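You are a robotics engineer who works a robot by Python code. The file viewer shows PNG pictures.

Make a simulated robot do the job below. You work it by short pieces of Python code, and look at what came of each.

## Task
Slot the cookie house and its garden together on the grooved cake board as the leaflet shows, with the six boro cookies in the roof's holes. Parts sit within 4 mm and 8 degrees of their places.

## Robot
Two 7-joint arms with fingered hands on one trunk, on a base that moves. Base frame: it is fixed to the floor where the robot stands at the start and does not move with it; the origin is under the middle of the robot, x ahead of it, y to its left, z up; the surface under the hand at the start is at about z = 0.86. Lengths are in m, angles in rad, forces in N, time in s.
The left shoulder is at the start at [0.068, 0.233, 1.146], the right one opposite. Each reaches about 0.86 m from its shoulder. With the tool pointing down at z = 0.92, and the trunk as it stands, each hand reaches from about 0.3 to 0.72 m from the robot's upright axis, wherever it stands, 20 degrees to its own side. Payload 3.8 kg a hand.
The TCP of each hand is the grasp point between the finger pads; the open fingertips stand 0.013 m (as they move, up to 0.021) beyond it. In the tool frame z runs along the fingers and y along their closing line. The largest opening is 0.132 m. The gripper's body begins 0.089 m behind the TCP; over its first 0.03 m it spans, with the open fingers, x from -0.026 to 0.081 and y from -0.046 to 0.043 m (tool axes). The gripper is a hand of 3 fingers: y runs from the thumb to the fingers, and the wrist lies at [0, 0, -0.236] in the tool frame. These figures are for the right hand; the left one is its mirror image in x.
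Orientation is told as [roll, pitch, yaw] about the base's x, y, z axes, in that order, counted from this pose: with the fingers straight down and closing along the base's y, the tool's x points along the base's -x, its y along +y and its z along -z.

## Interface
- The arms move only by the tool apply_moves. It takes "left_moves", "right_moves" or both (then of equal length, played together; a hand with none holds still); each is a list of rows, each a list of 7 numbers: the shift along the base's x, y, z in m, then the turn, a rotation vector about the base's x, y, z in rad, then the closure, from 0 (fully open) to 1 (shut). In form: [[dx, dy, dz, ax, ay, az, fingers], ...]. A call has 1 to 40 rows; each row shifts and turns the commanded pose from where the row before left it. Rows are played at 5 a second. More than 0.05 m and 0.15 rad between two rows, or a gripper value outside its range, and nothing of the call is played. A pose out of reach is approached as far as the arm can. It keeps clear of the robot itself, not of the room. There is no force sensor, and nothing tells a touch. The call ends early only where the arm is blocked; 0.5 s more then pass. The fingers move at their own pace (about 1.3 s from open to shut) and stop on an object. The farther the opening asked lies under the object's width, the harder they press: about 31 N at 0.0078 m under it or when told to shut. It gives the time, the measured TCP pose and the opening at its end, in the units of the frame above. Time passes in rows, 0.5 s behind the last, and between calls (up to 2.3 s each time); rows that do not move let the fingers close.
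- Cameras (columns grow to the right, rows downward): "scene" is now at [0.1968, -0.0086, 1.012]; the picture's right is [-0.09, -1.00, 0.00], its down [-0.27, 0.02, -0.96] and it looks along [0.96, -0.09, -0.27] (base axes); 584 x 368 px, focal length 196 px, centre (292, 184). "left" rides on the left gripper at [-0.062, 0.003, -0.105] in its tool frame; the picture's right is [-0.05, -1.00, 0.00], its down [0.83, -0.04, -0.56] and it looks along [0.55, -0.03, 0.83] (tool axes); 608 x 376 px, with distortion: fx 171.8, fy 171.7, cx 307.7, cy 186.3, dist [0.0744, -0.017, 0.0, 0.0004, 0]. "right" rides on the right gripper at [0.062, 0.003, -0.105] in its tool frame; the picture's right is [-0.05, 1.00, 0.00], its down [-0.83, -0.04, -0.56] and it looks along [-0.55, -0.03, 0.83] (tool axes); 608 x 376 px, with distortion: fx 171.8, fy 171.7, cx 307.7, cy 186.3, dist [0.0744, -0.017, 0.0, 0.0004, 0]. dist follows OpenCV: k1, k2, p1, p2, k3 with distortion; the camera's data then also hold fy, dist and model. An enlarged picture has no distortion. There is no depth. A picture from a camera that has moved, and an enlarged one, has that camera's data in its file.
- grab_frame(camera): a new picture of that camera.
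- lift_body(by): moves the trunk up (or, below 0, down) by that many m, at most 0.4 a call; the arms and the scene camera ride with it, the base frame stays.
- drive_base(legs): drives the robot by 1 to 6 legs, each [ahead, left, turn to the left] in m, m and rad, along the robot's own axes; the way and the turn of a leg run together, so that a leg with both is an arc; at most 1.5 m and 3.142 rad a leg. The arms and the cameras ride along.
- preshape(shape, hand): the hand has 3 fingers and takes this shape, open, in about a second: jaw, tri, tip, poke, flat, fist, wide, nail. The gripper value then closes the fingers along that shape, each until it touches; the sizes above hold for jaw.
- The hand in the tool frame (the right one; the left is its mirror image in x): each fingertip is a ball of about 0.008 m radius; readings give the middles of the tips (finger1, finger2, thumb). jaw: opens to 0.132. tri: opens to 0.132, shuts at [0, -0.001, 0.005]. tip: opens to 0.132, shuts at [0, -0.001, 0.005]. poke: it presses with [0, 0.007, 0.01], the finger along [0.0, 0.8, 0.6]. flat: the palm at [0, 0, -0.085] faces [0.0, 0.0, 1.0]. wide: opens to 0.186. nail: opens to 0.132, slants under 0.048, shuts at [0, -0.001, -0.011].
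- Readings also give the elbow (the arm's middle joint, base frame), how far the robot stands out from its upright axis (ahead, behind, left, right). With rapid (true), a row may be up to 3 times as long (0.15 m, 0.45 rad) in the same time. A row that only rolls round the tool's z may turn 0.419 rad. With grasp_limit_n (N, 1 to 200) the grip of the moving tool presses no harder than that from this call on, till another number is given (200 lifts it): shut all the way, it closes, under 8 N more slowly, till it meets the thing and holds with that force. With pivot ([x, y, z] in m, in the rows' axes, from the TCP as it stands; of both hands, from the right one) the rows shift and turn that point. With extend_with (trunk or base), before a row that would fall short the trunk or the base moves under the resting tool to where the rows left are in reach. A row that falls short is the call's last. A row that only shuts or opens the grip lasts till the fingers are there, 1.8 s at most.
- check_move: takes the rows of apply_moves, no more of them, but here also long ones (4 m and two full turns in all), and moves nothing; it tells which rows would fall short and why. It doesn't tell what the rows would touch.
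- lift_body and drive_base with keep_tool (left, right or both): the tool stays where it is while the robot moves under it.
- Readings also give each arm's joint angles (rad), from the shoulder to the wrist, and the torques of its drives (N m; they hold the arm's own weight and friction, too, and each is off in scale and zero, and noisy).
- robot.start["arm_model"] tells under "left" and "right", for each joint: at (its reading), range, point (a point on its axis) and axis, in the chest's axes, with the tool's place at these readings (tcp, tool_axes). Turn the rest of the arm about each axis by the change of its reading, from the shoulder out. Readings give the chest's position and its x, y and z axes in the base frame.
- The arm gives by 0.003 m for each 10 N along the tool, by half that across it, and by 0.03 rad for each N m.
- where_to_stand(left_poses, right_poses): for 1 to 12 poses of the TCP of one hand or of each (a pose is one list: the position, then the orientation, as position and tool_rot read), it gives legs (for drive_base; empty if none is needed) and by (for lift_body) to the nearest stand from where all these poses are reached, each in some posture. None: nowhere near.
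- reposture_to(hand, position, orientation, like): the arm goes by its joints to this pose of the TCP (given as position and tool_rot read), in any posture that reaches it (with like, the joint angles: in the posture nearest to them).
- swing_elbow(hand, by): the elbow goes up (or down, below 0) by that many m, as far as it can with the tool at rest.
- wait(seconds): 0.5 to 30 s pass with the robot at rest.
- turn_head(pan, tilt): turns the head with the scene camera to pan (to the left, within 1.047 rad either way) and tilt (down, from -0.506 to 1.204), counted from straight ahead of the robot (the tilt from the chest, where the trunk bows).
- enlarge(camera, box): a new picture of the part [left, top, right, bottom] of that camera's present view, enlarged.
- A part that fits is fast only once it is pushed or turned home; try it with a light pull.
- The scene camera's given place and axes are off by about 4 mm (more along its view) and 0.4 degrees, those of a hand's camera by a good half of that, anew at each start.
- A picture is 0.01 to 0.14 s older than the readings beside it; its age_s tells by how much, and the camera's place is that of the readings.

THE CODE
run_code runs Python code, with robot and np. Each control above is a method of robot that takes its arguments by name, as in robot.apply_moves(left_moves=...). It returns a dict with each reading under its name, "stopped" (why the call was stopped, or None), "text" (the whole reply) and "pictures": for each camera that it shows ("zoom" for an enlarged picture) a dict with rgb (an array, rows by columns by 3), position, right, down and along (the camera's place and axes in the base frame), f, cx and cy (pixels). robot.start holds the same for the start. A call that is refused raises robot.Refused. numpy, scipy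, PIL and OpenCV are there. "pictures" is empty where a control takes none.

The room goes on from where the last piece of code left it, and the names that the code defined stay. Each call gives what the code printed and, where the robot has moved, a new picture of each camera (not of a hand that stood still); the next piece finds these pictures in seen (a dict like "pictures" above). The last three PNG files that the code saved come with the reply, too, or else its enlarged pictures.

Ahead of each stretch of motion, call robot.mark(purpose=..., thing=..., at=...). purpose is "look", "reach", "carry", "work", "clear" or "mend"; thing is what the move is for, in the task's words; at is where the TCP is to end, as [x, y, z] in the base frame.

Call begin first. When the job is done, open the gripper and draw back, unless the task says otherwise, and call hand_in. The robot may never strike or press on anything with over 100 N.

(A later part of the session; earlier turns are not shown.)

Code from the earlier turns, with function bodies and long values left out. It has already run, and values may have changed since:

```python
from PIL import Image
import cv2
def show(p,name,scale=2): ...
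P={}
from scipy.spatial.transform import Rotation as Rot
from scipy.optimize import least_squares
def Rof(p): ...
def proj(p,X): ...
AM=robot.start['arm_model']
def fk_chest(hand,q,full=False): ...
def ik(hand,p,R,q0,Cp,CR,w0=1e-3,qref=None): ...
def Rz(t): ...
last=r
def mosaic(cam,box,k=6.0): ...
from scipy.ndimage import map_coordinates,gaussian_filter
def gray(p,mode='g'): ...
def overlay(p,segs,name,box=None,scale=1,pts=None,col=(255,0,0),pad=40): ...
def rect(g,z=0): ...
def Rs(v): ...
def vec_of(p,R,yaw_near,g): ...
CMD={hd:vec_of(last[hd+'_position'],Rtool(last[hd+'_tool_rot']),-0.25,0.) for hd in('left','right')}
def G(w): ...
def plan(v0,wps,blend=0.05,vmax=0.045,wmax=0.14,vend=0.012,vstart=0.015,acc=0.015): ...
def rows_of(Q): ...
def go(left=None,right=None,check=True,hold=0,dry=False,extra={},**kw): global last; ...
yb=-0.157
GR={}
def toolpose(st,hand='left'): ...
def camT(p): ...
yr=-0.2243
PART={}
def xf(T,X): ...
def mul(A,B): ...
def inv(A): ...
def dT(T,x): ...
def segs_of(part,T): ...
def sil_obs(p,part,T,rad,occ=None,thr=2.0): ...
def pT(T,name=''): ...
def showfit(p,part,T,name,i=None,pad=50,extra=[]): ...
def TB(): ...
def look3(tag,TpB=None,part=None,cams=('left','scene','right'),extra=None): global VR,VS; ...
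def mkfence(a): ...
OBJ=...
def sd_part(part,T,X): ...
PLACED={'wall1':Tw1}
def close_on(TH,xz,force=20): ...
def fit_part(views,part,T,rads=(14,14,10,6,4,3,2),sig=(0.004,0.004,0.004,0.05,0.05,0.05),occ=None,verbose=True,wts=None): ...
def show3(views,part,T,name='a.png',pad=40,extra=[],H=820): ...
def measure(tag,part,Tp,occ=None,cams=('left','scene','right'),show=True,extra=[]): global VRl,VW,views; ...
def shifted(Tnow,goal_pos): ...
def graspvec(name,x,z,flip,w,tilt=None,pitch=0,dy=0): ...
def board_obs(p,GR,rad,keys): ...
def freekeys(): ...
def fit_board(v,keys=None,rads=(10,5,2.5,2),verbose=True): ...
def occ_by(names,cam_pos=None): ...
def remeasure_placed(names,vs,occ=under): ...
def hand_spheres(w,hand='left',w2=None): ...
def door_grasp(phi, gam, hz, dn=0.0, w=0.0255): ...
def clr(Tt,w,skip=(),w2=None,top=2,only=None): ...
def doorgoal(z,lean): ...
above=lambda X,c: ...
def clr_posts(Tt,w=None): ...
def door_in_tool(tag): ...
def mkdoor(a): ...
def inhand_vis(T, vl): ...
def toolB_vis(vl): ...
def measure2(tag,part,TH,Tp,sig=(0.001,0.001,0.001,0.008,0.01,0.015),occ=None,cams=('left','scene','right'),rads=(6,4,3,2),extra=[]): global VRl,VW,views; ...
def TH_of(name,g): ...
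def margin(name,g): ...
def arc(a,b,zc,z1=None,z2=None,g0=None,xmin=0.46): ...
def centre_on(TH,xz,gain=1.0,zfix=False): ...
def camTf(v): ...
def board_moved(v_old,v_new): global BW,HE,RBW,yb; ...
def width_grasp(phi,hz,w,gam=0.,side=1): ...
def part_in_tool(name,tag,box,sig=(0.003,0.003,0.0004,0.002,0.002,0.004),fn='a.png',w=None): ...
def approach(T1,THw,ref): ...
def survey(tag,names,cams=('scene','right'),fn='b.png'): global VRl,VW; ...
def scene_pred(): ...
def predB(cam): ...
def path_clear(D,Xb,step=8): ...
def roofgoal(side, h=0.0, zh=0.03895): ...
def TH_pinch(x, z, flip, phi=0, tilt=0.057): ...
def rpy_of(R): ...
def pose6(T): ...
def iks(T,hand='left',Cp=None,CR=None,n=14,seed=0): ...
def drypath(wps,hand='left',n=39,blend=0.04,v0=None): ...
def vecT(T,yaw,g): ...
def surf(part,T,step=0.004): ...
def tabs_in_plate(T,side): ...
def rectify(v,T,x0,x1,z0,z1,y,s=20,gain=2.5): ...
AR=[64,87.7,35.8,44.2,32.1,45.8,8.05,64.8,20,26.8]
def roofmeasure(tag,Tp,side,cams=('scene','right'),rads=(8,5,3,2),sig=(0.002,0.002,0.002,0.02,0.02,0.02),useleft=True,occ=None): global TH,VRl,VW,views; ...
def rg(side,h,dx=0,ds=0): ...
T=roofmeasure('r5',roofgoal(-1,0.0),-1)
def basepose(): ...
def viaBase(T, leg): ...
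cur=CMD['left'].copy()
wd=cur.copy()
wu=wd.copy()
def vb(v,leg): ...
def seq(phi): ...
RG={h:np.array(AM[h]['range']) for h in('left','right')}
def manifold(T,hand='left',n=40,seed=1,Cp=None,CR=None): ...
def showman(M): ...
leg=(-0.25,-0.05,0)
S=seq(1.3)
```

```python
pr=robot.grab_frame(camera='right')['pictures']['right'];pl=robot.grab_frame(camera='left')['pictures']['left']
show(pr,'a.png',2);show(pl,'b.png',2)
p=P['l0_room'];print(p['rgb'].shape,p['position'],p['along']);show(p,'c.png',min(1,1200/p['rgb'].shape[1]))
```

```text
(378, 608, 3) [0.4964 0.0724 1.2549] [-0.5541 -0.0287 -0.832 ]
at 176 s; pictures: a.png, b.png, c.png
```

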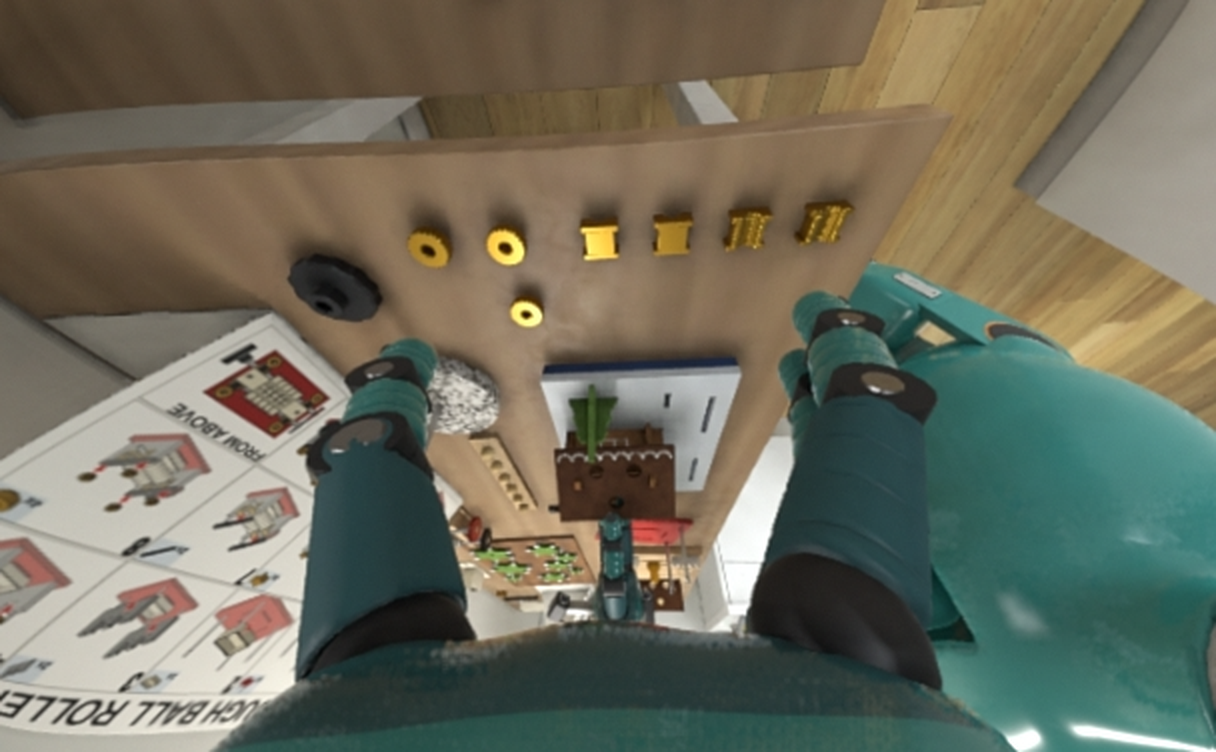

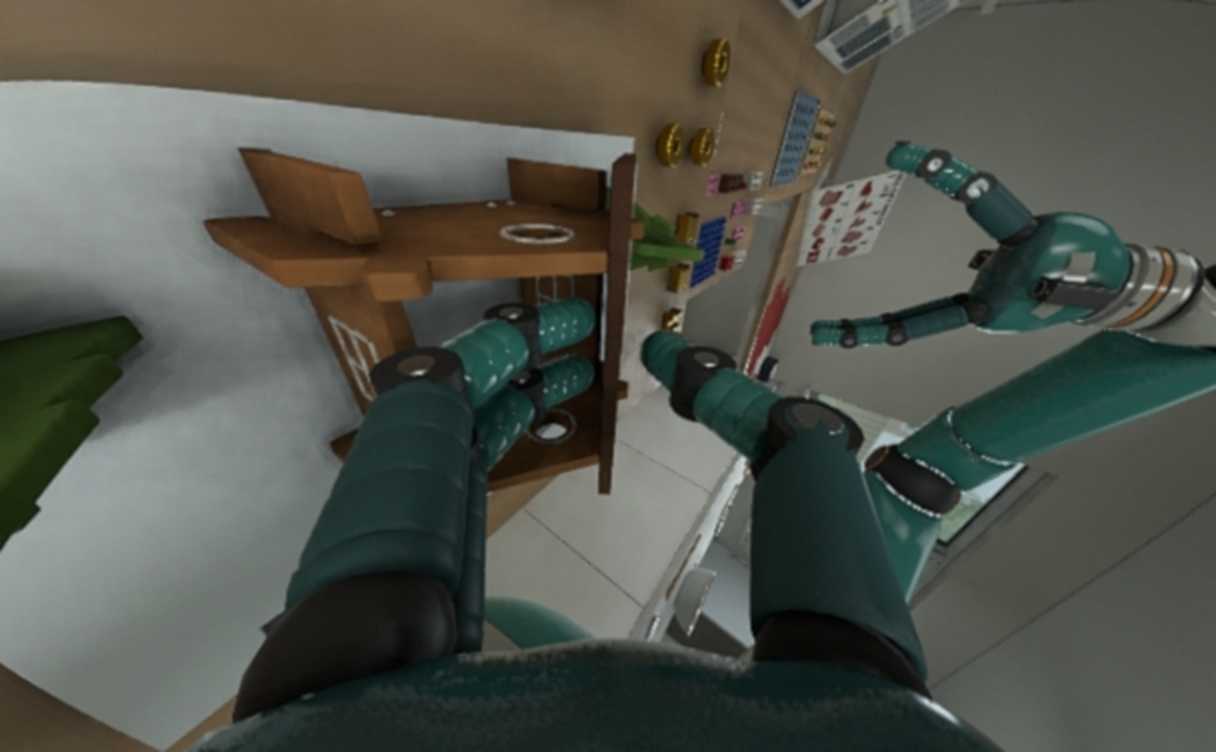

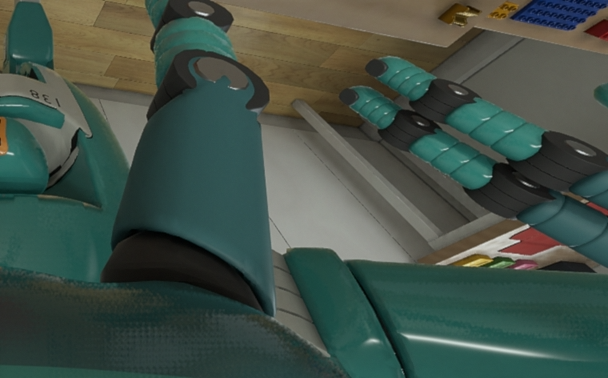

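```python
print({k:v for k,v in pr.items() if k!='rgb'})
def floormap(pics,x0=-1.4,x1=1.0,y0=-1.6,y1=1.4,s=300,z=0):
    xs=np.arange(x1,x0,-1/s);ys=np.arange(y1,y0,-1/s);Y,X=np.meshgrid(ys,xs);W=np.c_[X.ravel(),Y.ravel(),np.full(X.size,z)];outs=[]
    for p in pics:
        C=(W-np.array(p['position']))@Rof(p).T;ok=C[:,2]>0.05;x=C[:,0]/np.maximum(C[:,2],0.05);y=C[:,1]/np.maximum(C[:,2],0.05);r2=x*x+y*y
        if p.get('dist') is not None: k=1+p['dist'][0]*r2+p['dist'][1]*r2*r2;ok&=r2<4.6
        else: k=1
        u=np.where(ok,x*k*p['f']+p['cx'],-10).reshape(X.shape).astype(np.float32);v_=np.where(ok,y*k*p['f']+p['cy'],-10).reshape(X.shape).astype(np.float32)
        im=cv2.remap(np.asarray(p['rgb']),u,v_,cv2.INTER_LINEAR)
        for gx in np.arange(-1.4,1.01,0.2):
            j=int((x1-gx)*s);cv2.line(im,(0,j),(im.shape[1],j),(255,255,0),1);cv2.putText(im,'%.1f'%gx,(2,j-2),0,0.45,(255,0,0),1)
        for gy in np.arange(-1.6,1.41,0.2):
            i=int((y1-gy)*s);cv2.line(im,(i,0),(i,im.shape[0]),(255,255,0),1);cv2.putText(im,'%.1f'%gy,(i+2,12),0,0.45,(255,0,0),1)
        b=last['robot x, y, heading'];cv2.circle(im,(int((y1-b[1])*s),int((x1-b[0])*s)),int(0.28*s),(255,0,0),1)
        outs.append(im)
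    return outs
ims=floormap([pr,pl,robot.start['pictures']['right'],robot.start['pictures']['left']])
Image.fromarray(np.hstack(ims[:2])).save('a.png');Image.fromarray(np.hstack(ims[2:])).save('b.png')
Image.fromarray(np.hstack([robot.start['pictures']['left']['rgb'],robot.start['pictures']['right']['rgb']])).resize((1824,564)).save('c.png')
```

```text
{'position': array([ 0.3971, -0.7548,  1.1081]), 'right': array([-0.9782,  0.2071,  0.0145]), 'down': array([0.1478, 0.6455, 0.7494]), 'along': array([ 0.1458,  0.7352, -0.6619]), 'f': 171.8, 'cx': 307.7, 'cy': 186.3, 'fy': 171.7, 'dist': array([ 0.0744, -0.017 ,  0.    ,  0.0004,  0.    ]), 'model': 'radial', 'age_s': 0.045}
at 176 s; pictures: a.png, b.png, c.png
```

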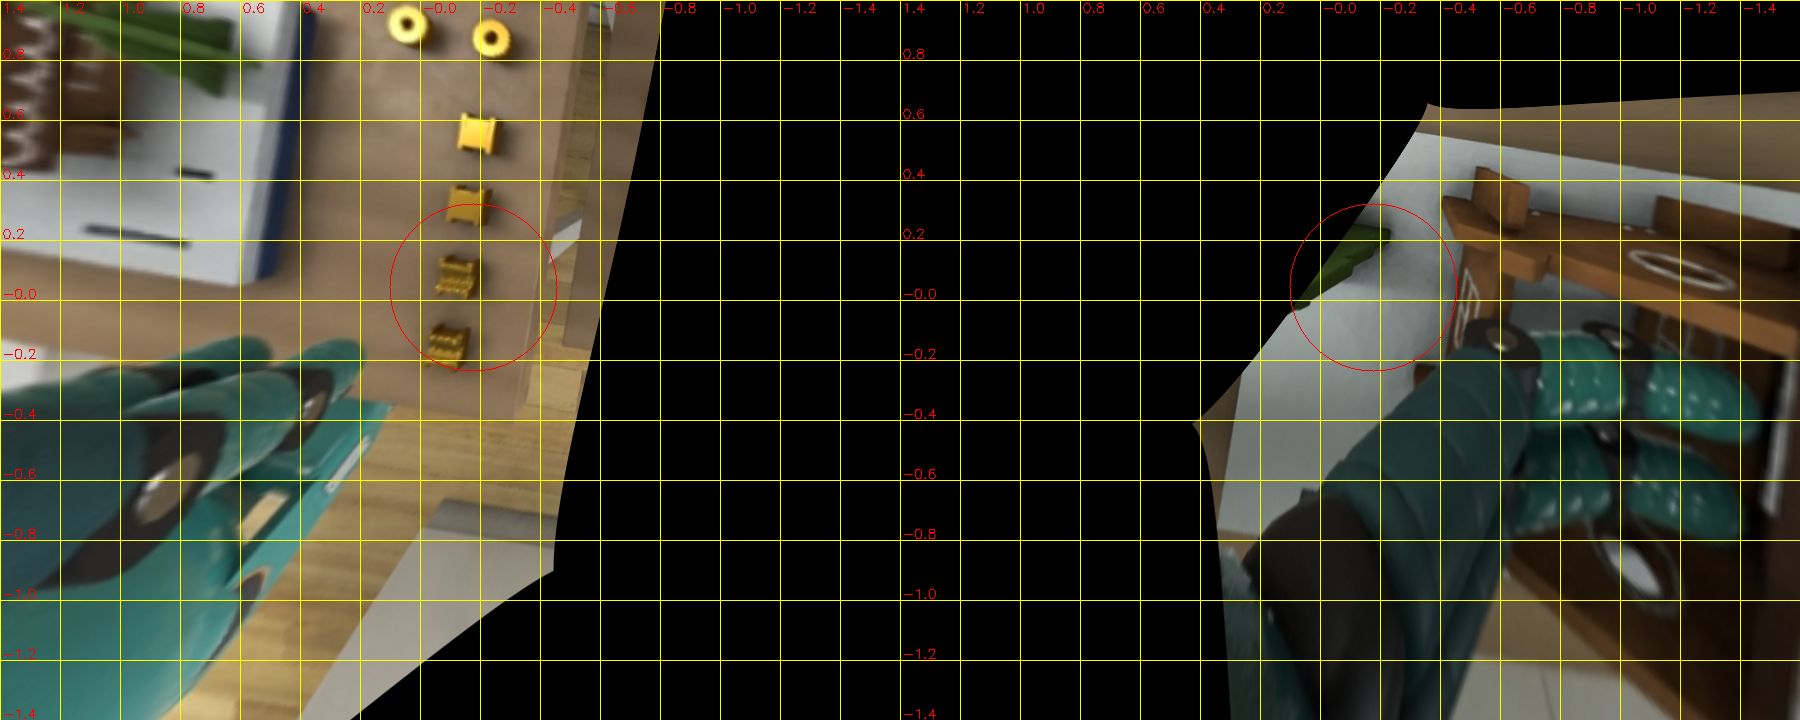

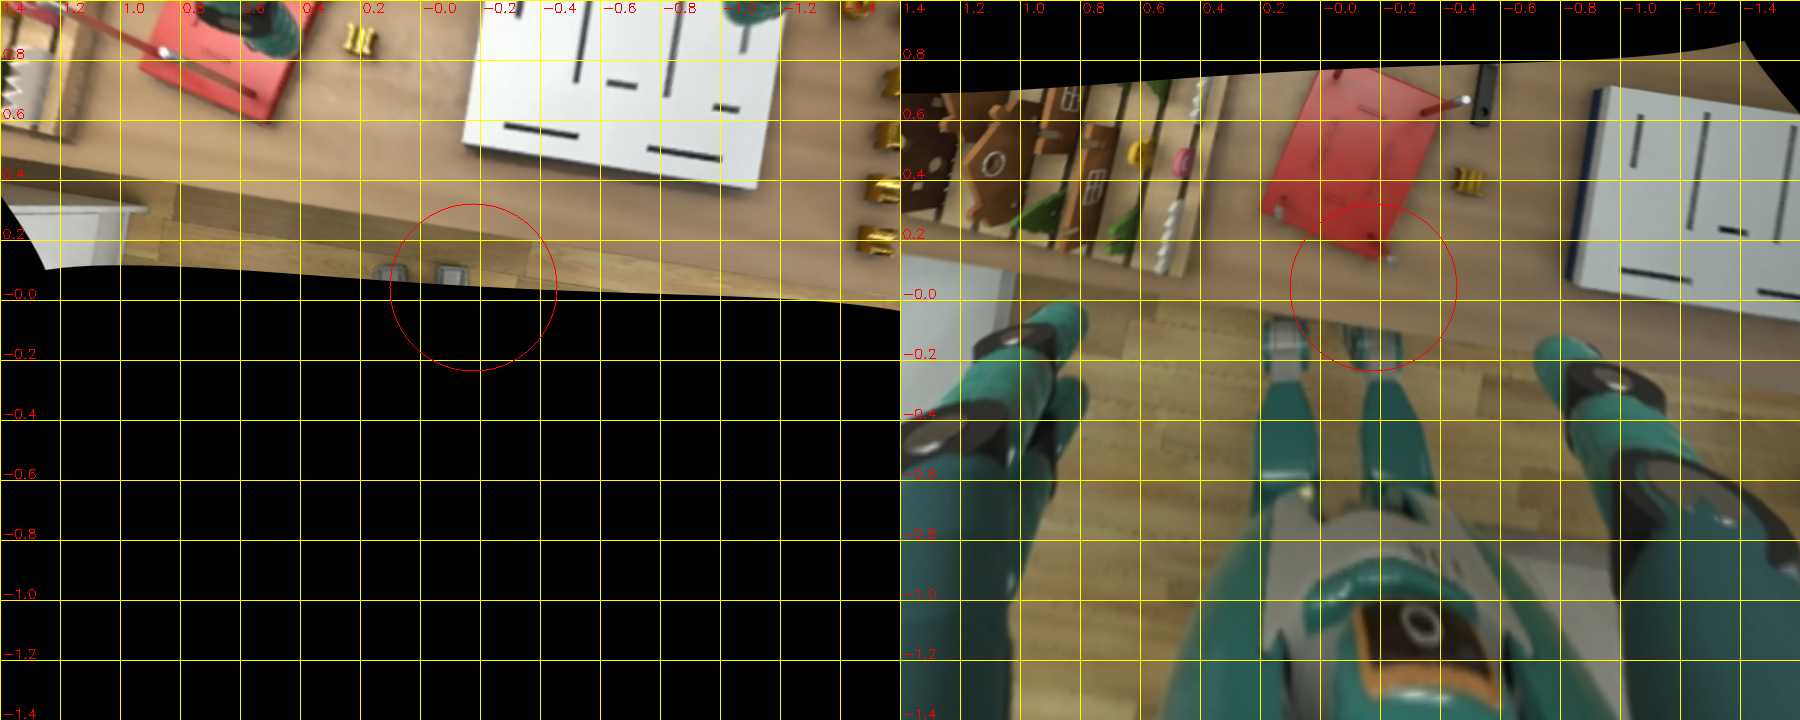

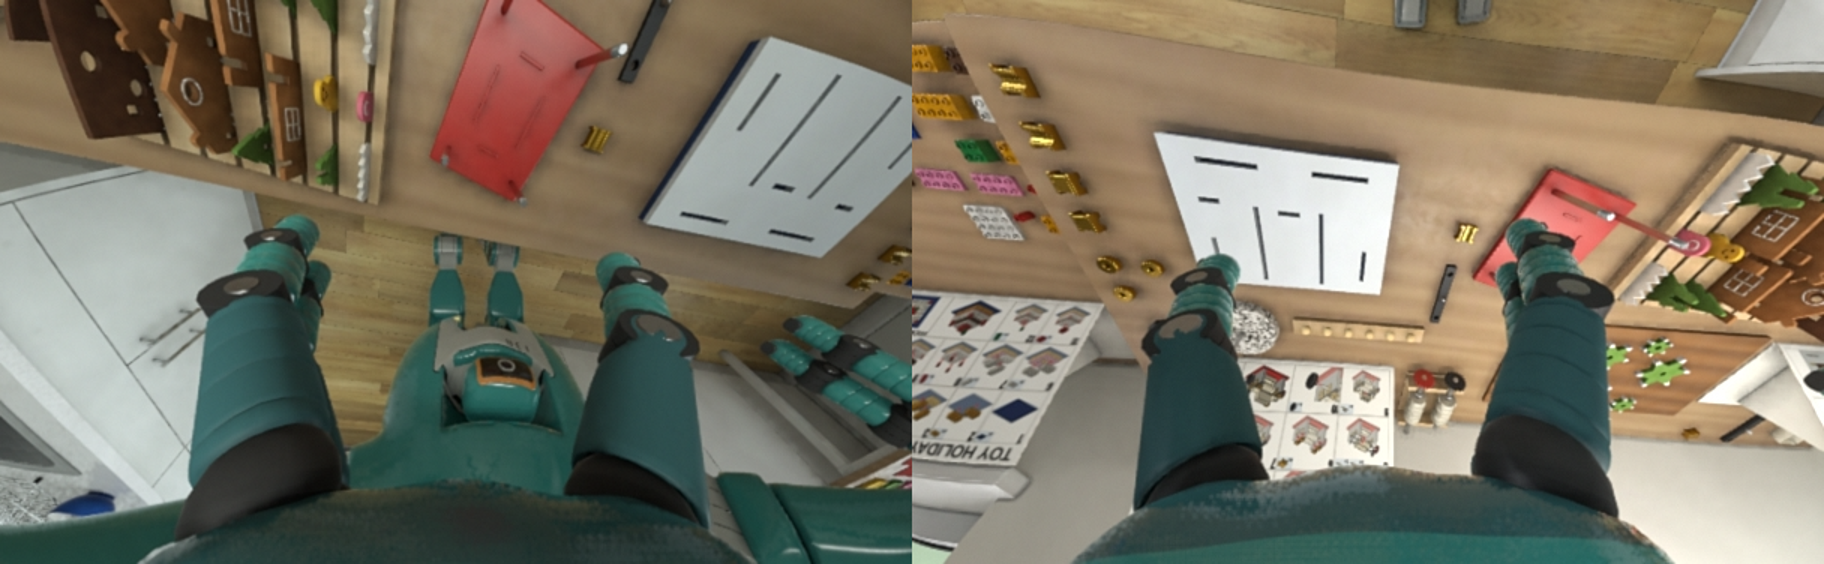

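```python
def chest(): return np.array(last['chest position']),np.array(last['chest axes']).T
def fkW(q,hand='left'):
    Cp,CR=chest();p,R=fk_chest(hand,q);return (Cp+CR@p,CR@R)
def iknear(T,q0,hand='left',w0=1e-3):
    Cp,CR=chest();q,e=ik(hand,T[0],T[1],np.array(q0),Cp,CR,w0=w0);return q,e
def Tof(v): return (np.array(v[:3]),Rs(v))
leg=(-0.24,-0.05,0);phi=1.45
S=[vb(v,leg) for v in seq(phi)]
qs=np.array(last['left_joint angles']);q_u,e=iknear(Tof(wu),qs);print(q_u.round(2),e)
q_ap,e=iknear(Tof(S[0]),[1.4,1.85,-1.9,1.24,-1.75,-0.78,-0.91]);print(q_ap.round(2),e)
q_a,e=iknear(Tof(S[1]),q_ap);print(q_a.round(2),e)
q_au,e=iknear(Tof(S[2]),q_a);print(q_au.round(2),e)
q_b,e=iknear(Tof(S[5]),[2.2,0.15,-2.2,1.42,-2.4,1.6,-0.17]);print(q_b.round(2),e)
q_bu,e=iknear(Tof(S[4]),q_b);print(q_bu.round(2),e)
B=basepose();B2=mul(B,(np.array([leg[0],leg[1],0]),Rz(leg[2])));toReal=mul(B2,inv(B))
def jpath(qa,qb,n,yaw0,g):
    V=[];yw=yaw0
    for t in np.linspace(0,1,n+1):
        T_=fkW(qa+(qb-qa)*t);v=vec_of(T_[0],T_[1],yw,g);yw=v[5];V.append(v)
    return np.array(V)
V1=jpath(q_u,q_ap,8,wu[5],G(0.02));V2=jpath(q_au,q_bu,8,S[2][5],1)
for V in(V1,V2):
    for v in V: print(xf(toReal,[v[:3]])[0].round(3),v[3:6].round(2),Rs(v)[:,2].round(2))
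    print()
```

```text
[ 1.77  1.07 -1.17  1.97 -1.25  0.69 -0.26] 2.412647388432429e-06
[ 1.26  1.95 -2.07  1.36 -1.62 -1.   -1.03] 3.6801988675392904e-06
[ 1.22  1.8  -2.07  1.22 -1.53 -1.02 -1.02] 2.475839212336802e-06
[ 1.26  2.1  -1.76  1.37 -1.88 -0.72 -0.8 ] 8.872356478689142e-06
[ 2.23  0.18 -2.26  1.55 -2.55  1.63 -0.03] 2.234825717672817e-06
[ 2.41  0.3  -2.19  1.68 -2.48  1.6  -0.13] 1.8778183879153874e-06
[ 0.235 -0.337  1.043] [-0.93  0.14 -0.15] [-0.12 -0.8  -0.59]
[ 0.329 -0.298  1.01 ] [-1.01 -0.1   0.01] [ 0.09 -0.85 -0.53]
[ 0.415 -0.227  0.973] [-1.   -0.38  0.13] [ 0.31 -0.82 -0.48]
[ 0.482 -0.129  0.94 ] [-0.92 -0.65  0.22] [ 0.52 -0.73 -0.43]
[ 0.523 -0.013  0.916] [-0.77 -0.89  0.26] [ 0.7  -0.61 -0.38]
[0.534 0.113 0.904] [-0.61 -1.09  0.24] [ 0.83 -0.46 -0.32]
[0.517 0.235 0.909] [-0.45 -1.24  0.16] [ 0.91 -0.33 -0.25]
[0.475 0.346 0.929] [-0.32 -1.35  0.02] [ 0.96 -0.23 -0.18]
[0.413 0.436 0.964] [-0.24 -1.43 -0.18] [ 0.98 -0.17 -0.12]

[0.447 0.43  1.06 ] [-0.24 -1.43 -0.18] [ 0.98 -0.17 -0.12]
[0.506 0.324 0.946] [-0.31 -1.17 -0.12] [ 0.9  -0.24 -0.35]
[0.537 0.197 0.869] [-0.36 -0.93 -0.18] [ 0.78 -0.31 -0.54]
[0.544 0.074 0.828] [-0.34 -0.74 -0.3 ] [ 0.66 -0.3  -0.69]
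[ 0.536 -0.033  0.821] [-0.24 -0.66 -0.45] [ 0.61 -0.22 -0.76]
[ 0.523 -0.121  0.844] [-0.11 -0.71 -0.6 ] [ 0.65 -0.1  -0.75]
[ 0.504 -0.197  0.895] [ 0.   -0.9  -0.75] [ 0.78  0.   -0.62]
[ 0.473 -0.267  0.967] [ 0.04 -1.19 -0.89] [ 0.93  0.03 -0.37]
[ 0.416 -0.332  1.05 ] [-0.04 -1.55 -1.03] [ 1.   -0.03 -0.02]
at 176 s; pictures: none, as the robot has not moved
```

```python
def jopt(qa,qb,pen,n=12,hand='left'):
    Q0=np.array([qa+(qb-qa)*t for t in np.linspace(0,1,n+1)]);rg_=RG[hand]
    def f(x):
        Q=np.vstack([qa,x.reshape(-1,7),qb]);r=[np.diff(Q,axis=0).ravel()*0.5,np.diff(Q,2,axis=0).ravel()]
        Ts=[fkW(q,hand) for q in Q];Pp=np.array([t[0] for t in Ts])
        r.append(np.diff(Pp,axis=0).ravel()*3);r.append(np.diff(Pp,2,axis=0).ravel()*6)
        r.append(np.concatenate([pen(t,i/n) for i,t in enumerate(Ts)][1:-1]))
        r.append((np.maximum(0,rg_[:,0]+0.2-Q)+np.maximum(0,Q-rg_[:,1]+0.2)).ravel()*3)
        return np.concatenate(r)
    r=least_squares(f,Q0[1:-1].ravel(),max_nfev=40);return np.vstack([qa,r.x.reshape(-1,7),qb])
def vecs(Q,yaw0,g,hand='left'):
    V=[];yw=yaw0
    for q in Q:
        T_=fkW(q,hand);v=vec_of(T_[0],T_[1],yw,g);yw=v[5];V.append(v)
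    return np.array(V)
def pen1(T_,s):
    p=xf(toReal,[T_[0]])[0];return np.array([30*max(0,(1.03 if p[1]<0.25 else 1.03-(p[1]-0.25)*0.4)-p[2]),10*max(0,p[0]-0.44)])
THx=TH_pinch(-55.5,62,0,phi);Xc=xf(THx,[[-0.064,0,0],[0.064,0,0],[0.064,0,0.087],[-0.064,0,0.087]])
def pen2(T_,s):
    X=xf(toReal,xf(T_,Xc));return np.r_[30*np.maximum(0,0.992-X[:,2]),10*np.maximum(0,X[:,0]-0.6)]
Q1=jopt(q_u,q_ap,pen1);Q2=jopt(q_au,q_bu,pen2)
V1=vecs(Q1,wu[5],G(0.02));V2=vecs(Q2,S[2][5],1)
for V,Q in((V1,Q1),(V2,Q2)):
    for v,q in zip(V,Q): print(xf(toReal,[v[:3]])[0].round(3),v[3:6].round(2),Rs(v)[:,2].round(2),q.round(2))
    print()
Qall=np.vstack([CMD['left'],wd,V1,S[1],V2,S[5]])
print(robot.check_move(left_moves=rows_of(Qall))['text'])
```

```text
[ 0.235 -0.337  1.043] [-0.93  0.14 -0.15] [-0.12 -0.8  -0.59] [ 1.77  1.07 -1.17  1.97 -1.25  0.69 -0.26]
[ 0.27  -0.283  1.041] [-0.99 -0.02 -0.11] [ 0.02 -0.84 -0.54] [ 1.74  1.28 -1.23  2.08 -1.28  0.54 -0.33]
[ 0.302 -0.226  1.04 ] [-1.04 -0.2  -0.05] [ 0.16 -0.85 -0.49] [ 1.7   1.47 -1.29  2.15 -1.32  0.39 -0.39]
[ 0.332 -0.167  1.039] [-1.05 -0.39  0.01] [ 0.32 -0.85 -0.43] [ 1.67  1.65 -1.36  2.2  -1.36  0.23 -0.45]
[ 0.358 -0.106  1.039] [-1.04 -0.6   0.07] [ 0.46 -0.81 -0.36] [ 1.63  1.8  -1.43  2.22 -1.41  0.07 -0.52]
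[ 0.381 -0.042  1.04 ] [-0.99 -0.8   0.12] [ 0.6  -0.75 -0.29] [ 1.58  1.92 -1.51  2.22 -1.46 -0.09 -0.58]
[0.399 0.025 1.041] [-0.92 -0.99  0.16] [ 0.71 -0.66 -0.22] [ 1.54  2.02 -1.58  2.18 -1.5  -0.25 -0.65]
[0.413 0.093 1.041] [-0.82 -1.15  0.18] [ 0.81 -0.57 -0.16] [ 1.5   2.08 -1.66  2.12 -1.54 -0.41 -0.71]
[0.423 0.162 1.038] [-0.71 -1.29  0.17] [ 0.87 -0.48 -0.1 ] [ 1.46  2.11 -1.73  2.02 -1.58 -0.56 -0.77]
[0.427 0.232 1.029] [-0.59 -1.39  0.14] [ 0.92 -0.39 -0.06] [ 1.42  2.12 -1.81  1.9  -1.6  -0.7  -0.84]
[0.427 0.301 1.011] [-0.46 -1.45  0.07] [ 0.95 -0.3  -0.05] [ 1.37  2.09 -1.89  1.75 -1.62 -0.82 -0.9 ]
[0.422 0.369 0.988] [-0.35 -1.46 -0.03] [ 0.97 -0.23 -0.07] [ 1.32  2.03 -1.98  1.57 -1.62 -0.92 -0.96]
[0.413 0.436 0.964] [-0.24 -1.43 -0.18] [ 0.98 -0.17 -0.12] [ 1.26  1.95 -2.07  1.36 -1.62 -1.   -1.03]

[0.447 0.43  1.06 ] [-0.24 -1.43 -0.18] [ 0.98 -0.17 -0.12] [ 1.26  2.1  -1.76  1.37 -1.88 -0.72 -0.8 ]
[0.462 0.36  1.063] [-0.34 -1.38 -0.12] [ 0.96 -0.23 -0.15] [ 1.46  2.13 -1.78  1.55 -1.95 -0.55 -0.73]
[0.472 0.289 1.068] [-0.42 -1.32 -0.1 ] [ 0.94 -0.3  -0.19] [ 1.66  2.13 -1.81  1.69 -2.02 -0.35 -0.66]
[0.48  0.218 1.073] [-0.49 -1.24 -0.12] [ 0.9  -0.35 -0.24] [ 1.84  2.11 -1.84  1.81 -2.09 -0.15 -0.59]
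[0.484 0.147 1.079] [-0.52 -1.15 -0.17] [ 0.87 -0.39 -0.3 ] [ 2.    2.04 -1.87  1.91 -2.15  0.06 -0.53]
[0.487 0.078 1.086] [-0.51 -1.07 -0.25] [ 0.84 -0.4  -0.37] [ 2.14  1.94 -1.91  1.98 -2.21  0.28 -0.47]
[0.488 0.012 1.092] [-0.46 -1.02 -0.35] [ 0.82 -0.37 -0.44] [ 2.26  1.78 -1.94  2.02 -2.26  0.49 -0.41]
[ 0.486 -0.051  1.097] [-0.37 -1.   -0.47] [ 0.82 -0.31 -0.48] [ 2.36  1.58 -1.97  2.03 -2.31  0.7  -0.36]
[ 0.481 -0.112  1.097] [-0.27 -1.03 -0.59] [ 0.85 -0.22 -0.49] [ 2.42  1.34 -2.    2.02 -2.35  0.91 -0.31]
[ 0.472 -0.17   1.089] [-0.16 -1.1  -0.71] [ 0.89 -0.13 -0.45] [ 2.45  1.09 -2.04  1.98 -2.38  1.1  -0.26]
[ 0.458 -0.226  1.077] [-0.08 -1.21 -0.83] [ 0.93 -0.06 -0.35] [ 2.46  0.82 -2.08  1.92 -2.41  1.28 -0.21]
[ 0.439 -0.281  1.064] [-0.03 -1.36 -0.93] [ 0.98 -0.02 -0.2 ] [ 2.45  0.55 -2.13  1.81 -2.44  1.44 -0.17]
[ 0.416 -0.332  1.05 ] [-0.04 -1.55 -1.03] [ 1.   -0.03 -0.02] [ 2.41  0.3  -2.19  1.68 -2.48  1.6  -0.13]

left hand would fall short: row 24, 25, 26, 27, 28, 29 (row 24: joint 2, 7 at its end (1 is at the shoulder); short by 0.052 m and 0.175 rad; another posture of the arm reaches the last pose; with extend_with the robot looks for a place from which the rows are in reach)
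left fingertips at the last pose, as now bent (base frame): [[0.666, -0.343, 0.979], [0.666, -0.323, 0.966], [0.664, -0.352, 0.944]]
at 176 s; pictures: scene
```

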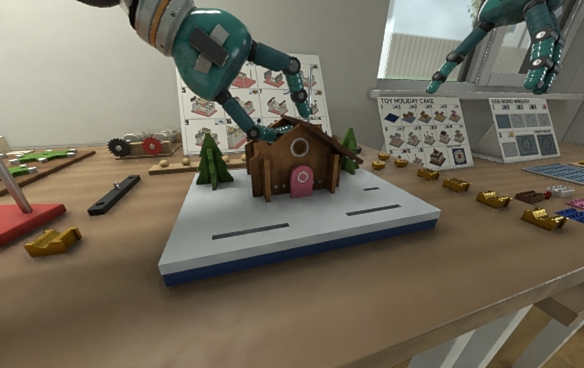

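```python
import time
def trial(leg_,phi_,qa_ref=[1.4,1.85,-1.9,1.24,-1.75,-0.78,-0.91],qb_ref=[2.2,0.15,-2.2,1.42,-2.4,1.6,-0.17]):
    global toReal,Xc
    S=[vb(v,leg_) for v in seq(phi_)]
    B=basepose();B2=mul(B,(np.array([leg_[0],leg_[1],0]),Rz(leg_[2])));toReal=mul(B2,inv(B))
    Xc=xf(TH_pinch(-55.5,62,0,phi_),[[-0.064,0,0],[0.064,0,0],[0.064,0,0.087],[-0.064,0,0.087]])
    q_ap,e1=iknear(Tof(S[0]),qa_ref);q_a,e2=iknear(Tof(S[1]),q_ap);q_au,e3=iknear(Tof(S[2]),q_a)
    q_b,e4=iknear(Tof(S[5]),qb_ref);q_bu,e5=iknear(Tof(S[4]),q_b)
    V1=vecs(jopt(q_u,q_ap,pen1),wu[5],G(0.02));V2=vecs(jopt(q_au,q_bu,pen2,n=16),S[2][5],1)
    t=robot.check_move(left_moves=rows_of(np.vstack([CMD['left'],wd,V1,S[1],V2,S[5]])))['text']
    print(leg_,phi_,'qa',q_a.round(2),'qb',q_b.round(2),round(max(e1,e2,e3,e4,e5),4),'\n   ',t[:150].split('left fingertips')[0].strip());return V1,V2
t0=time.time()
for lg in[(-0.24,-0.05,0),(-0.24,-0.10,0),(-0.24,-0.05,-0.12),(-0.22,-0.12,0),(-0.22,-0.06,-0.2)]:
    trial(lg,1.45)
print(time.time()-t0)
```

```text
(-0.24, -0.05, 0) 1.45 qa [ 1.22  1.8  -2.07  1.22 -1.53 -1.02 -1.02] qb [ 2.23  0.18 -2.26  1.55 -2.55  1.63 -0.03] 0.0 
    left hand would fall short: row 28, 29, 30, 31, 32, 33 (row 28: joint 2, 7 at its end (1 is at the shoulder); short by 0.031 m and 0.192 rad; another
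(-0.24, -0.1, 0) 1.45 qa [ 1.08  1.66 -2.05  0.87 -1.56 -1.09 -0.78] qb [ 2.24  0.29 -2.32  1.69 -2.62  1.65  0.04] 0.0 
    left hand would fall short: row 27, 28, 29, 30, 31, 32, 33 (row 27: joint 1, 2, 7 at its end (1 is at the shoulder); short by 0.007 m and 0.052 rad; a
(-0.24, -0.05, -0.12) 1.45 qa [ 1.15  1.85 -2.25  1.22 -1.4  -1.19 -0.99] qb [ 2.22  0.29 -2.3   1.68 -2.53  1.71  0.03] 0.0 
    left hand would fall short: row 27, 28, 29, 30, 31, 32, 33 (row 27: joint 2, 7 at its end (1 is at the shoulder); short by 0.013 m and 0.052 rad; anot
(-0.22, -0.12, 0) 1.45 qa [ 0.98  1.62 -2.06  0.74 -1.53 -1.16 -0.68] qb [ 2.25  0.32 -2.33  1.81 -2.63  1.71  0.09] 0.0 
    left hand would fall short: row 28, 29, 30, 31, 32, 33 (row 28: joint 2, 7 at its end (1 is at the shoulder); short by 0.011 m and 0.052 rad; another
(-0.22, -0.06, -0.2) 1.45 qa [ 1.    1.83 -2.39  1.18 -1.24 -1.4  -0.91] qb [ 2.23  0.38 -2.34  1.84 -2.5   1.81  0.12] 0.0 
    left hand would fall short: row 29, 30, 31, 32, 33 (row 29: joint 2, 7 at its end (1 is at the shoulder); short by 0.013 m and 0.087 rad; another post
125.42393970489502
at 176 s; pictures: scene
```

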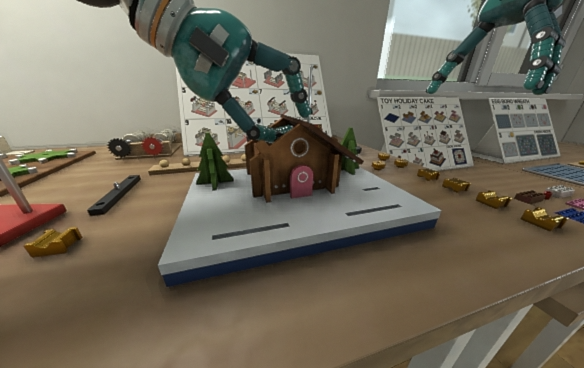

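```python
leg=(-0.24,-0.07,0);V1,V2=trial(leg,1.45);S=[vb(v,leg) for v in seq(1.45)]
s=np.linspace(0,1,len(V2));bump=np.sin(np.pi*np.clip(s/0.8,0,1))**2
for dx in(-0.4,-0.2,0,0.2,0.4):
    row=[]
    for dy in(-0.4,-0.2,0,0.2,0.4):
        V=V2.copy();V[:,3]+=dx*bump;V[:,4]+=dy*bump
        t=robot.check_move(left_moves=rows_of(np.vstack([CMD['left'],wd,V1,S[1],V,S[5]])))['text']
        row.append('ok' if 'every row' in t else t.split('short: row ')[1][:2]+t.split(': joint')[1][:8] if ': joint' in t else t[:40])
    print(dx,row)
```

```text
(-0.24, -0.07, 0) 1.45 qa [ 1.17  1.75 -2.07  1.09 -1.55 -1.05 -0.93] qb [ 2.23  0.22 -2.28  1.61 -2.58  1.64 -0.  ] 0.0 
    left hand would fall short: row 28, 29, 30, 31, 32, 33 (row 28: joint 2 at its end (1 is at the shoulder); short by 0.026 m and 0.192 rad; another pos
-0.4 ['ok', 'ok', '28 2 at it', '26 2, 5 at', '26 2, 5 at']
-0.2 ['ok', 'ok', '28 2 at it', '25 2, 5 at', '25 2, 5 at']
0 ['ok', 'ok', '28 2 at it', '24 2, 5 at', '24 2, 5 at']
0.2 ['ok', 'ok', '28 2 at it', '23 2, 5 at', '22 2, 5 at']
0.4 ['ok', 'ok', 'ok', '28 2 at it', '21 2, 5 at']
at 176 s; pictures: scene
```

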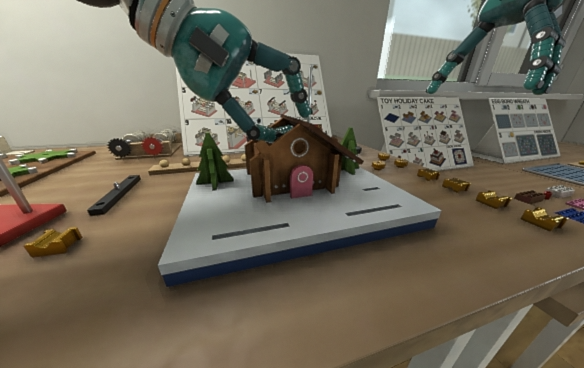

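```python
wps=[wd,wu];D,Tt=plan(CMD['left'],wps,blend=0.012)
print([clr(Tof(d),0.017,top=1)[0] for d in D[::12]])
r=go(left=wps,blend=0.012,vstart=0.005,acc=0.008,vmax=0.025,vend=0.012)
if r and not r['stopped']:
    robot.mark(purpose='reach',thing='roof plate (left side)',at=[0.447,0.43,0.93])
    B0=basepose();T0L=toolpose(last,'left');T0R=toolpose(last,'right')
    r=robot.drive_base(legs=[list(leg)]);last=r;print(r['text'][:1500])
```

```text
[(1.5, 'roof2', 23), (1.0, 'roof2', 23), (7.6, 'roof2', 23), (12.7, 'roof2', 45), (16.0, 'roof2', 45), (19.6, 'roof2', 45), (26.0, 'roof2', 45), (34.7, 'roof2', 45), (44.9, 'roof2', 45)]
6 rows; t 177.8 stopped None
left meas [ 0.4778 -0.3468  1.0418 -0.9313  0.1417 -0.151   0.0173] err mm/mrad [-1.9  1.8 -1.5  0.8  1.3 -3.9] q [1.78, 1.087, -1.187, 1.977, -1.23, 0.682, -0.279]
time_s: 180.0
left_position: [0.2249, -0.3543, 1.043]
left_tool_rot: [-0.943, -0.003, -0.157]
left_width: 0.0173
left_shape: jaw
left_fingertips: [[-0.0115, 0.0155, 0.0049], [0.013, 0.0167, 0.0041], [0.0002, -0.0177, 0.0043]]
left_joint angles: [1.78, 1.087, -1.187, 1.977, -1.23, 0.681, -0.279]
left_joint torques: [10.68, 3.98, 6.93, 0.0, 0.13, -0.81, 0.29]
left_elbow: [0.2189, 0.1305, 1.1669]
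right_position: [0.1585, -0.6763, 1.0224]
right_tool_rot: [0.001, -0.259, 1.411]
right_width: 0.132
right_shape: jaw
right_fingertips: [[0.0117, 0.0741, 0.0052], [-0.0107, 0.0741, 0.0045], [0.0002, -0.0755, 0.0034]]
right_joint angles: [1.414, 1.557, -0.747, 1.553, 1.939, -1.737, -2.796]
right_joint torques: [10.19, 10.16, 7.17, 0.92, 0.23, 0.08, -0.05]
right_elbow: [-0.1428, -0.7492, 1.1728]
trunk travel left (down, up): [-0.425, 0.057]
robot x, y, heading: [-0.2136, -0.1828, -0.254]
stands out: [0.568, 0.28, 0.478, 0.586]
chest position: [-0.188, -0.1912, 1.1273]
chest axes: [[0.9088, -0.2387, -0.3421], [0.254, 0.9672, 0.0001], [0.3309, -0.087, 0.9397]]
head pan, tilt: [-0.199, 0.419]
at 180 s; pictures: scene, right, left
```

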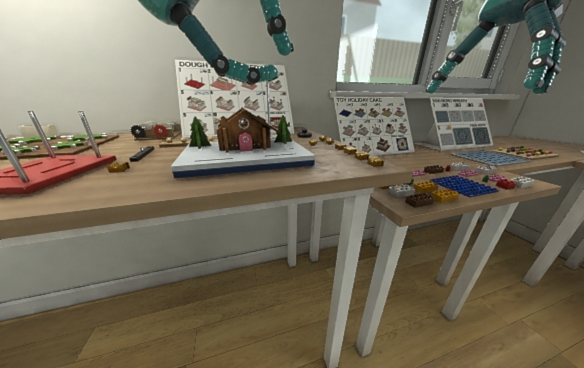

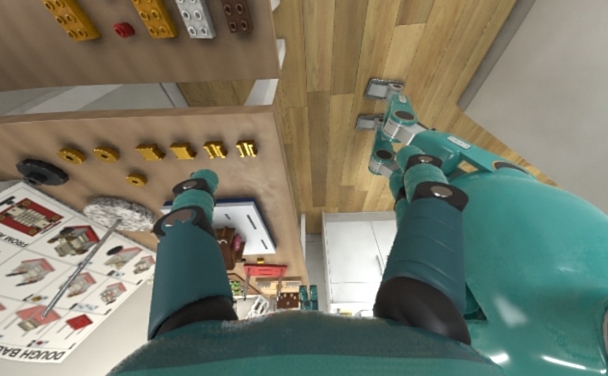

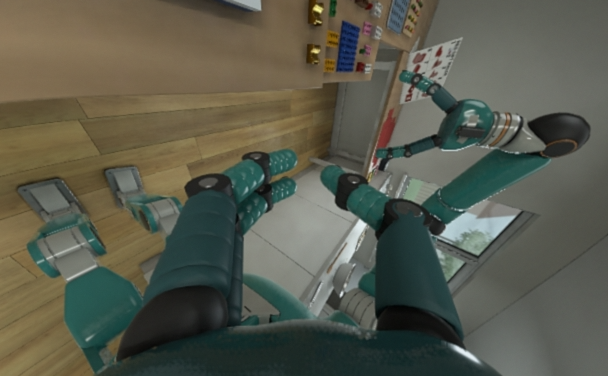

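```python
B1=basepose();Dm=mul(B1,inv(B0));pT(Dm,'base move')
for h,T0_ in(('left',T0L),('right',T0R)):
    T_=mul(Dm,Tof(CMD[h]));v=vec_of(T_[0],T_[1],CMD[h][5],CMD[h][6]);print(h,(toolpose(last,h)[0]-xf(Dm,[T0_[0]])[0])*1000)
    v[:3]+=toolpose(last,h)[0]-xf(Dm,[T0_[0]])[0];CMD[h]=v
print(CMD)
VW=look3('b1',cams=('scene',));v=VW['scene']
overlay(v,[rect(GR[k]) for k in GR]+sum([segs_of(PART[OBJ[n][0]],PLACED[n]) for n in('roof2','gable2','treeB1','treeB2')],[]),'a.png',box='auto',scale=None)
```

```text
base move pos mm [-254.5   -3.6    0. ] rpy mrad [0. 0. 0.]
left [ 1.6 -3.9  1.2]
right [-0.3 -2.9  0.7]
{'left': array([ 0.2268, -0.3561,  1.0445, -0.9321,  0.1404, -0.1471,  0.8712]), 'right': array([ 0.1585, -0.6758,  1.0247,  0.2568, -0.0407,  1.4138,  0.    ])}
board fit: med 0.077 inl 329 / 334
scene cam shift mm [-0.11 -0.49 -0.11]
at 180 s; pictures: a.png
```

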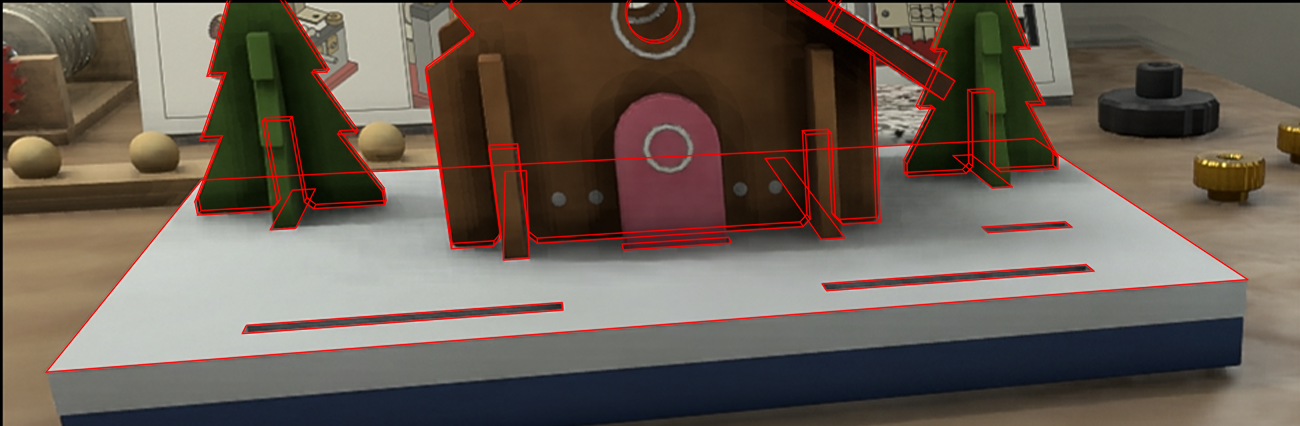

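```python
phi=1.45;THx=TH_pinch(-56,62,0,phi)
Ta=mul(OBJ['roof1'][1],inv(THx));ga=vecT(Ta,yr,G(0.020));ap=ga.copy();ap[:3]-=Ta[1][:,2]*0.026
toReal=(np.zeros(3),np.eye(3))
a2=ga.copy();a2[:3]-=Ta[1][:,2]*0.045;a2[2]+=0.012
qs=np.array(last['left_joint angles']);q_u,e=iknear(Tof(CMD['left']),qs)
q_ap,e=iknear(Tof(a2),[1.2,1.85,-2.0,1.24,-1.6,-1.0,-1.0]);print(q_ap.round(2),e)
def pen1(T_,s):
    p=T_[0];return np.array([30*max(0,(1.035 if p[1]<0.2 else 1.035-(p[1]-0.2)*0.45)-p[2]),10*max(0,p[0]-0.41)])
Q1=jopt(q_u,q_ap,pen1);V1=vecs(Q1,CMD['left'][5],G(0.02));V1[-1]=a2
print(V1.round(3))
wps=list(V1[1:])+[ap];D,Tt=plan(CMD['left'],wps,blend=0.03)
print(min(clr_posts(Tof(d)) for d in D[::10]),min((clr(Tof(d),0.02,top=1) or [(999,)])[0] for d in D[::10]))
r=go(left=wps,blend=0.03,vend=0.008,vmax=0.042)
```

```text
[ 1.14  1.88 -2.05  1.25 -1.58 -1.08 -0.97] 1.0418125286924728e-06
[[ 0.227 -0.356  1.045 -0.932  0.14  -0.147  0.848]
 [ 0.262 -0.3    1.043 -1.01  -0.027 -0.097  0.848]
 [ 0.294 -0.241  1.042 -1.064 -0.218 -0.032  0.848]
 [ 0.323 -0.179  1.042 -1.084 -0.426  0.041  0.848]
 [ 0.349 -0.115  1.042 -1.066 -0.643  0.113  0.848]
 [ 0.37  -0.047  1.043 -1.011 -0.855  0.174  0.848]
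 [ 0.387  0.022  1.044 -0.924 -1.05   0.217  0.848]
 [ 0.4    0.093  1.042 -0.815 -1.217  0.234  0.848]
 [ 0.407  0.165  1.035 -0.693 -1.347  0.222  0.848]
 [ 0.411  0.236  1.019 -0.567 -1.428  0.179  0.848]
 [ 0.411  0.305  0.997 -0.449 -1.465  0.1    0.848]
 [ 0.408  0.373  0.972 -0.341 -1.465 -0.018  0.848]
 [ 0.403  0.438  0.947 -0.243 -1.43  -0.175  0.848]]
36.4 (13.3, 'roof1', 0)
23 rows; t 186.1 stopped None
left meas [ 0.4188  0.4363  0.9331 -0.2465 -1.4267 -0.1856  0.02  ] err mm/mrad [ -2.7   1.6   0.4  -3.9   3.1 -10.6] q [0.136, 0.895, 0.881, 1.152, -1.196, 0.801, -2.806]
at 186 s; pictures: scene, left
```

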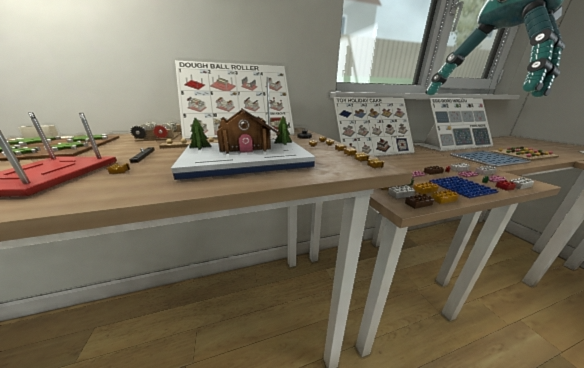

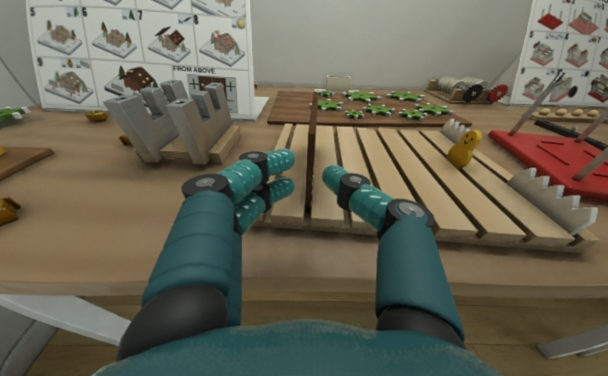

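```python
k,T=OBJ['roof1'];P['gR1']=mosaic('left',[270,70,360,250]);v=camT(P['gR1']);T0=mul(inv(toolpose(last)),T)
Tt=toolpose(last)
occR=lambda X,c: xf(Tt,[X])[0][2]<0.8795
T1=fit_part([v],PART['roof'],T0,sig=(0.003,0.003,0.001,0.01,0.003,0.01),rads=(14,7,3,2),occ=occR);pT(T0,'pred');pT(T1,'seen');pT(THx,'wanted');pT(mul(Tt,T1),'world')
showfit(v,PART['roof'],T1,'a.png',0,pad=200);print(xf(T1,[[-0.056,0,0.062]])*1000,last['left_elbow'])
```

```text
part fit n [203] med [np.float64(0.41)] sd [ 3.26  0.09  1.11  1.88 12.77  1.29]
pred pos mm [54.6  -5.18 96.54] rpy mrad [ 2727.1 -1436.4 -2738.3]
seen pos mm [53.7  -6.31 97.91] rpy mrad [ 2692.  -1435.8 -2703.4]
wanted pos mm [54.8  -3.87 67.46] rpy mrad [ 2699.3 -1437.3 -2702.8]
world pos mm [507.11 415.43 867.72] rpy mrad [  -0.5    1.4 -230. ]
[[-1.0144 -2.1922 34.9048]] [-0.0472, 0.2941, 0.9386]
at 186 s; pictures: a.png
```

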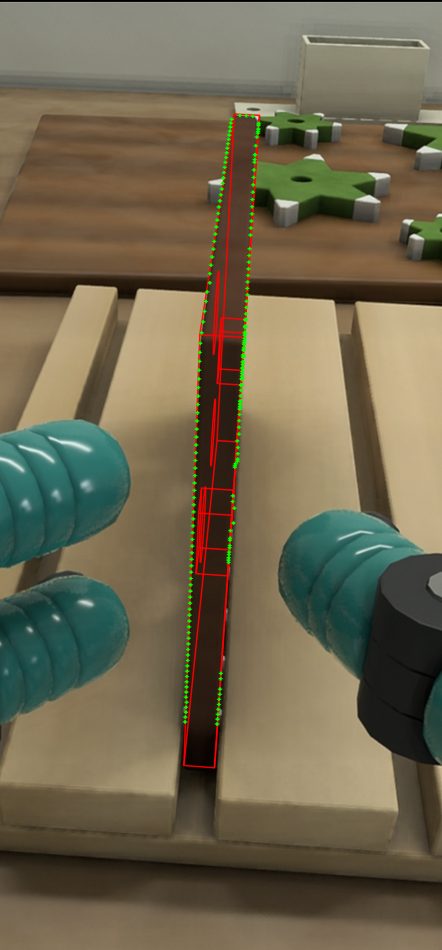

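```python
def edge_obs(v,T,A,B,rad=8,n=7,trim=0.2):
    # strongest edge near the part's segment A-B (part frame); returns X,N,Q
    Gc=gray(v,'c');a,b=proj(v,xf(T,[A,B]));d=(b-a)/np.linalg.norm(b-a);nr=np.array([-d[1],d[0]]);ss=np.arange(-rad,rad+0.01,0.25)
    ts=np.linspace(trim,1-trim,n);X=np.array([np.array(A)+(np.array(B)-np.array(A))*t for t in ts]);C=proj(v,xf(T,X))
    pts=C[:,None]+ss[None,:,None]*nr
    val=np.stack([map_coordinates(Gc[...,k],[pts[...,1],pts[...,0]],order=1,mode='nearest') for k in range(3)],2).mean(0)
    g=gaussian_filter(np.linalg.norm(np.gradient(val,0.25,axis=0),axis=1),2);i=int(np.argmax(g[6:-6]))+6
    w=np.clip(g[i-6:i+7]-0.5*g[i],0,None);s_=(w*ss[i-6:i+7]).sum()/w.sum()
    return X,np.tile(nr,(n,1)),C+s_*nr,s_,g[i]
def fit_edges(views,part,T,edges,sig=(0.003,0.003,0.003,0.03,0.03,0.03),rads=(6,3,2),occ=None,erad=8,wts=None,verbose=True):
    T0=T;sig=np.array(sig);wts=wts or [1.]*len(views)
    for rad in rads:
        OB=[sil_obs(p,part,T,rad,occ) for p in views]
        EO=[(i,)+edge_obs(views[i],T,A,B,erad if rad==rads[0] else 4) for i,A,B in edges]
        def f(x):
            T1=dT(T,x);res=[w*(((proj(p,xf(T1,X))-Q)*N).sum(1)+Rp) for p,(X,N,Q,Rp),w in zip(views,OB,wts) if len(X)]
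            res+=[wts[i]*((proj(views[i],xf(T1,X))-Q)*N).sum(1)*0.7 for i,X,N,Q,s_,g in EO]
            D=mul(inv(T0),T1);res.append(np.r_[D[0],Rot.from_matrix(D[1]).as_rotvec()]/sig);return np.concatenate(res)
        r_=least_squares(f,np.zeros(6),loss='soft_l1',f_scale=max(0.5,rad/5),x_scale=1e-3);T=dT(T,r_.x)
    sd=np.sqrt(np.diag(np.linalg.pinv(r_.jac.T@r_.jac)))*1.5
    if verbose: print('n',[len(o[0]) for o in OB],'edges',[(round(s_,1),round(g,1)) for i,X,N,Q,s_,g in EO],'sd',(sd*1000).round(2))
    fit_part.OB=OB;return T
Hh=AR[1]/1000
cross=lambda x,z:([x,-0.003,z],[x,0.003,z])
T2=fit_edges([v],PART['roof'],T1,[(0,*cross(-0.0638,Hh-0.0002)),(0,*cross(-0.0638,0.0002))],occ=occR);pT(T2,'seen');pT(mul(Tt,T2),'world');print(xf(T2,[[-0.056,0,0.062]])*1000)
overlay(v,segs_of(PART['roof'],T2),'a.png',box='auto',scale=1.6,pad=40)
```

```text
n [212] edges [(np.float64(0.0), np.float32(7.7)), (np.float64(0.0), np.float32(5.6))] sd [0.3  0.09 0.18 1.44 1.5  0.66]
seen pos mm [53.63 -6.3  96.37] rpy mrad [ 2705.5 -1434.6 -2718.8]
world pos mm [505.62 415.7  867.97] rpy mrad [  -2.3   -0.6 -228.6]
[[-0.9595 -2.1406 33.2615]]
at 186 s; pictures: a.png
```

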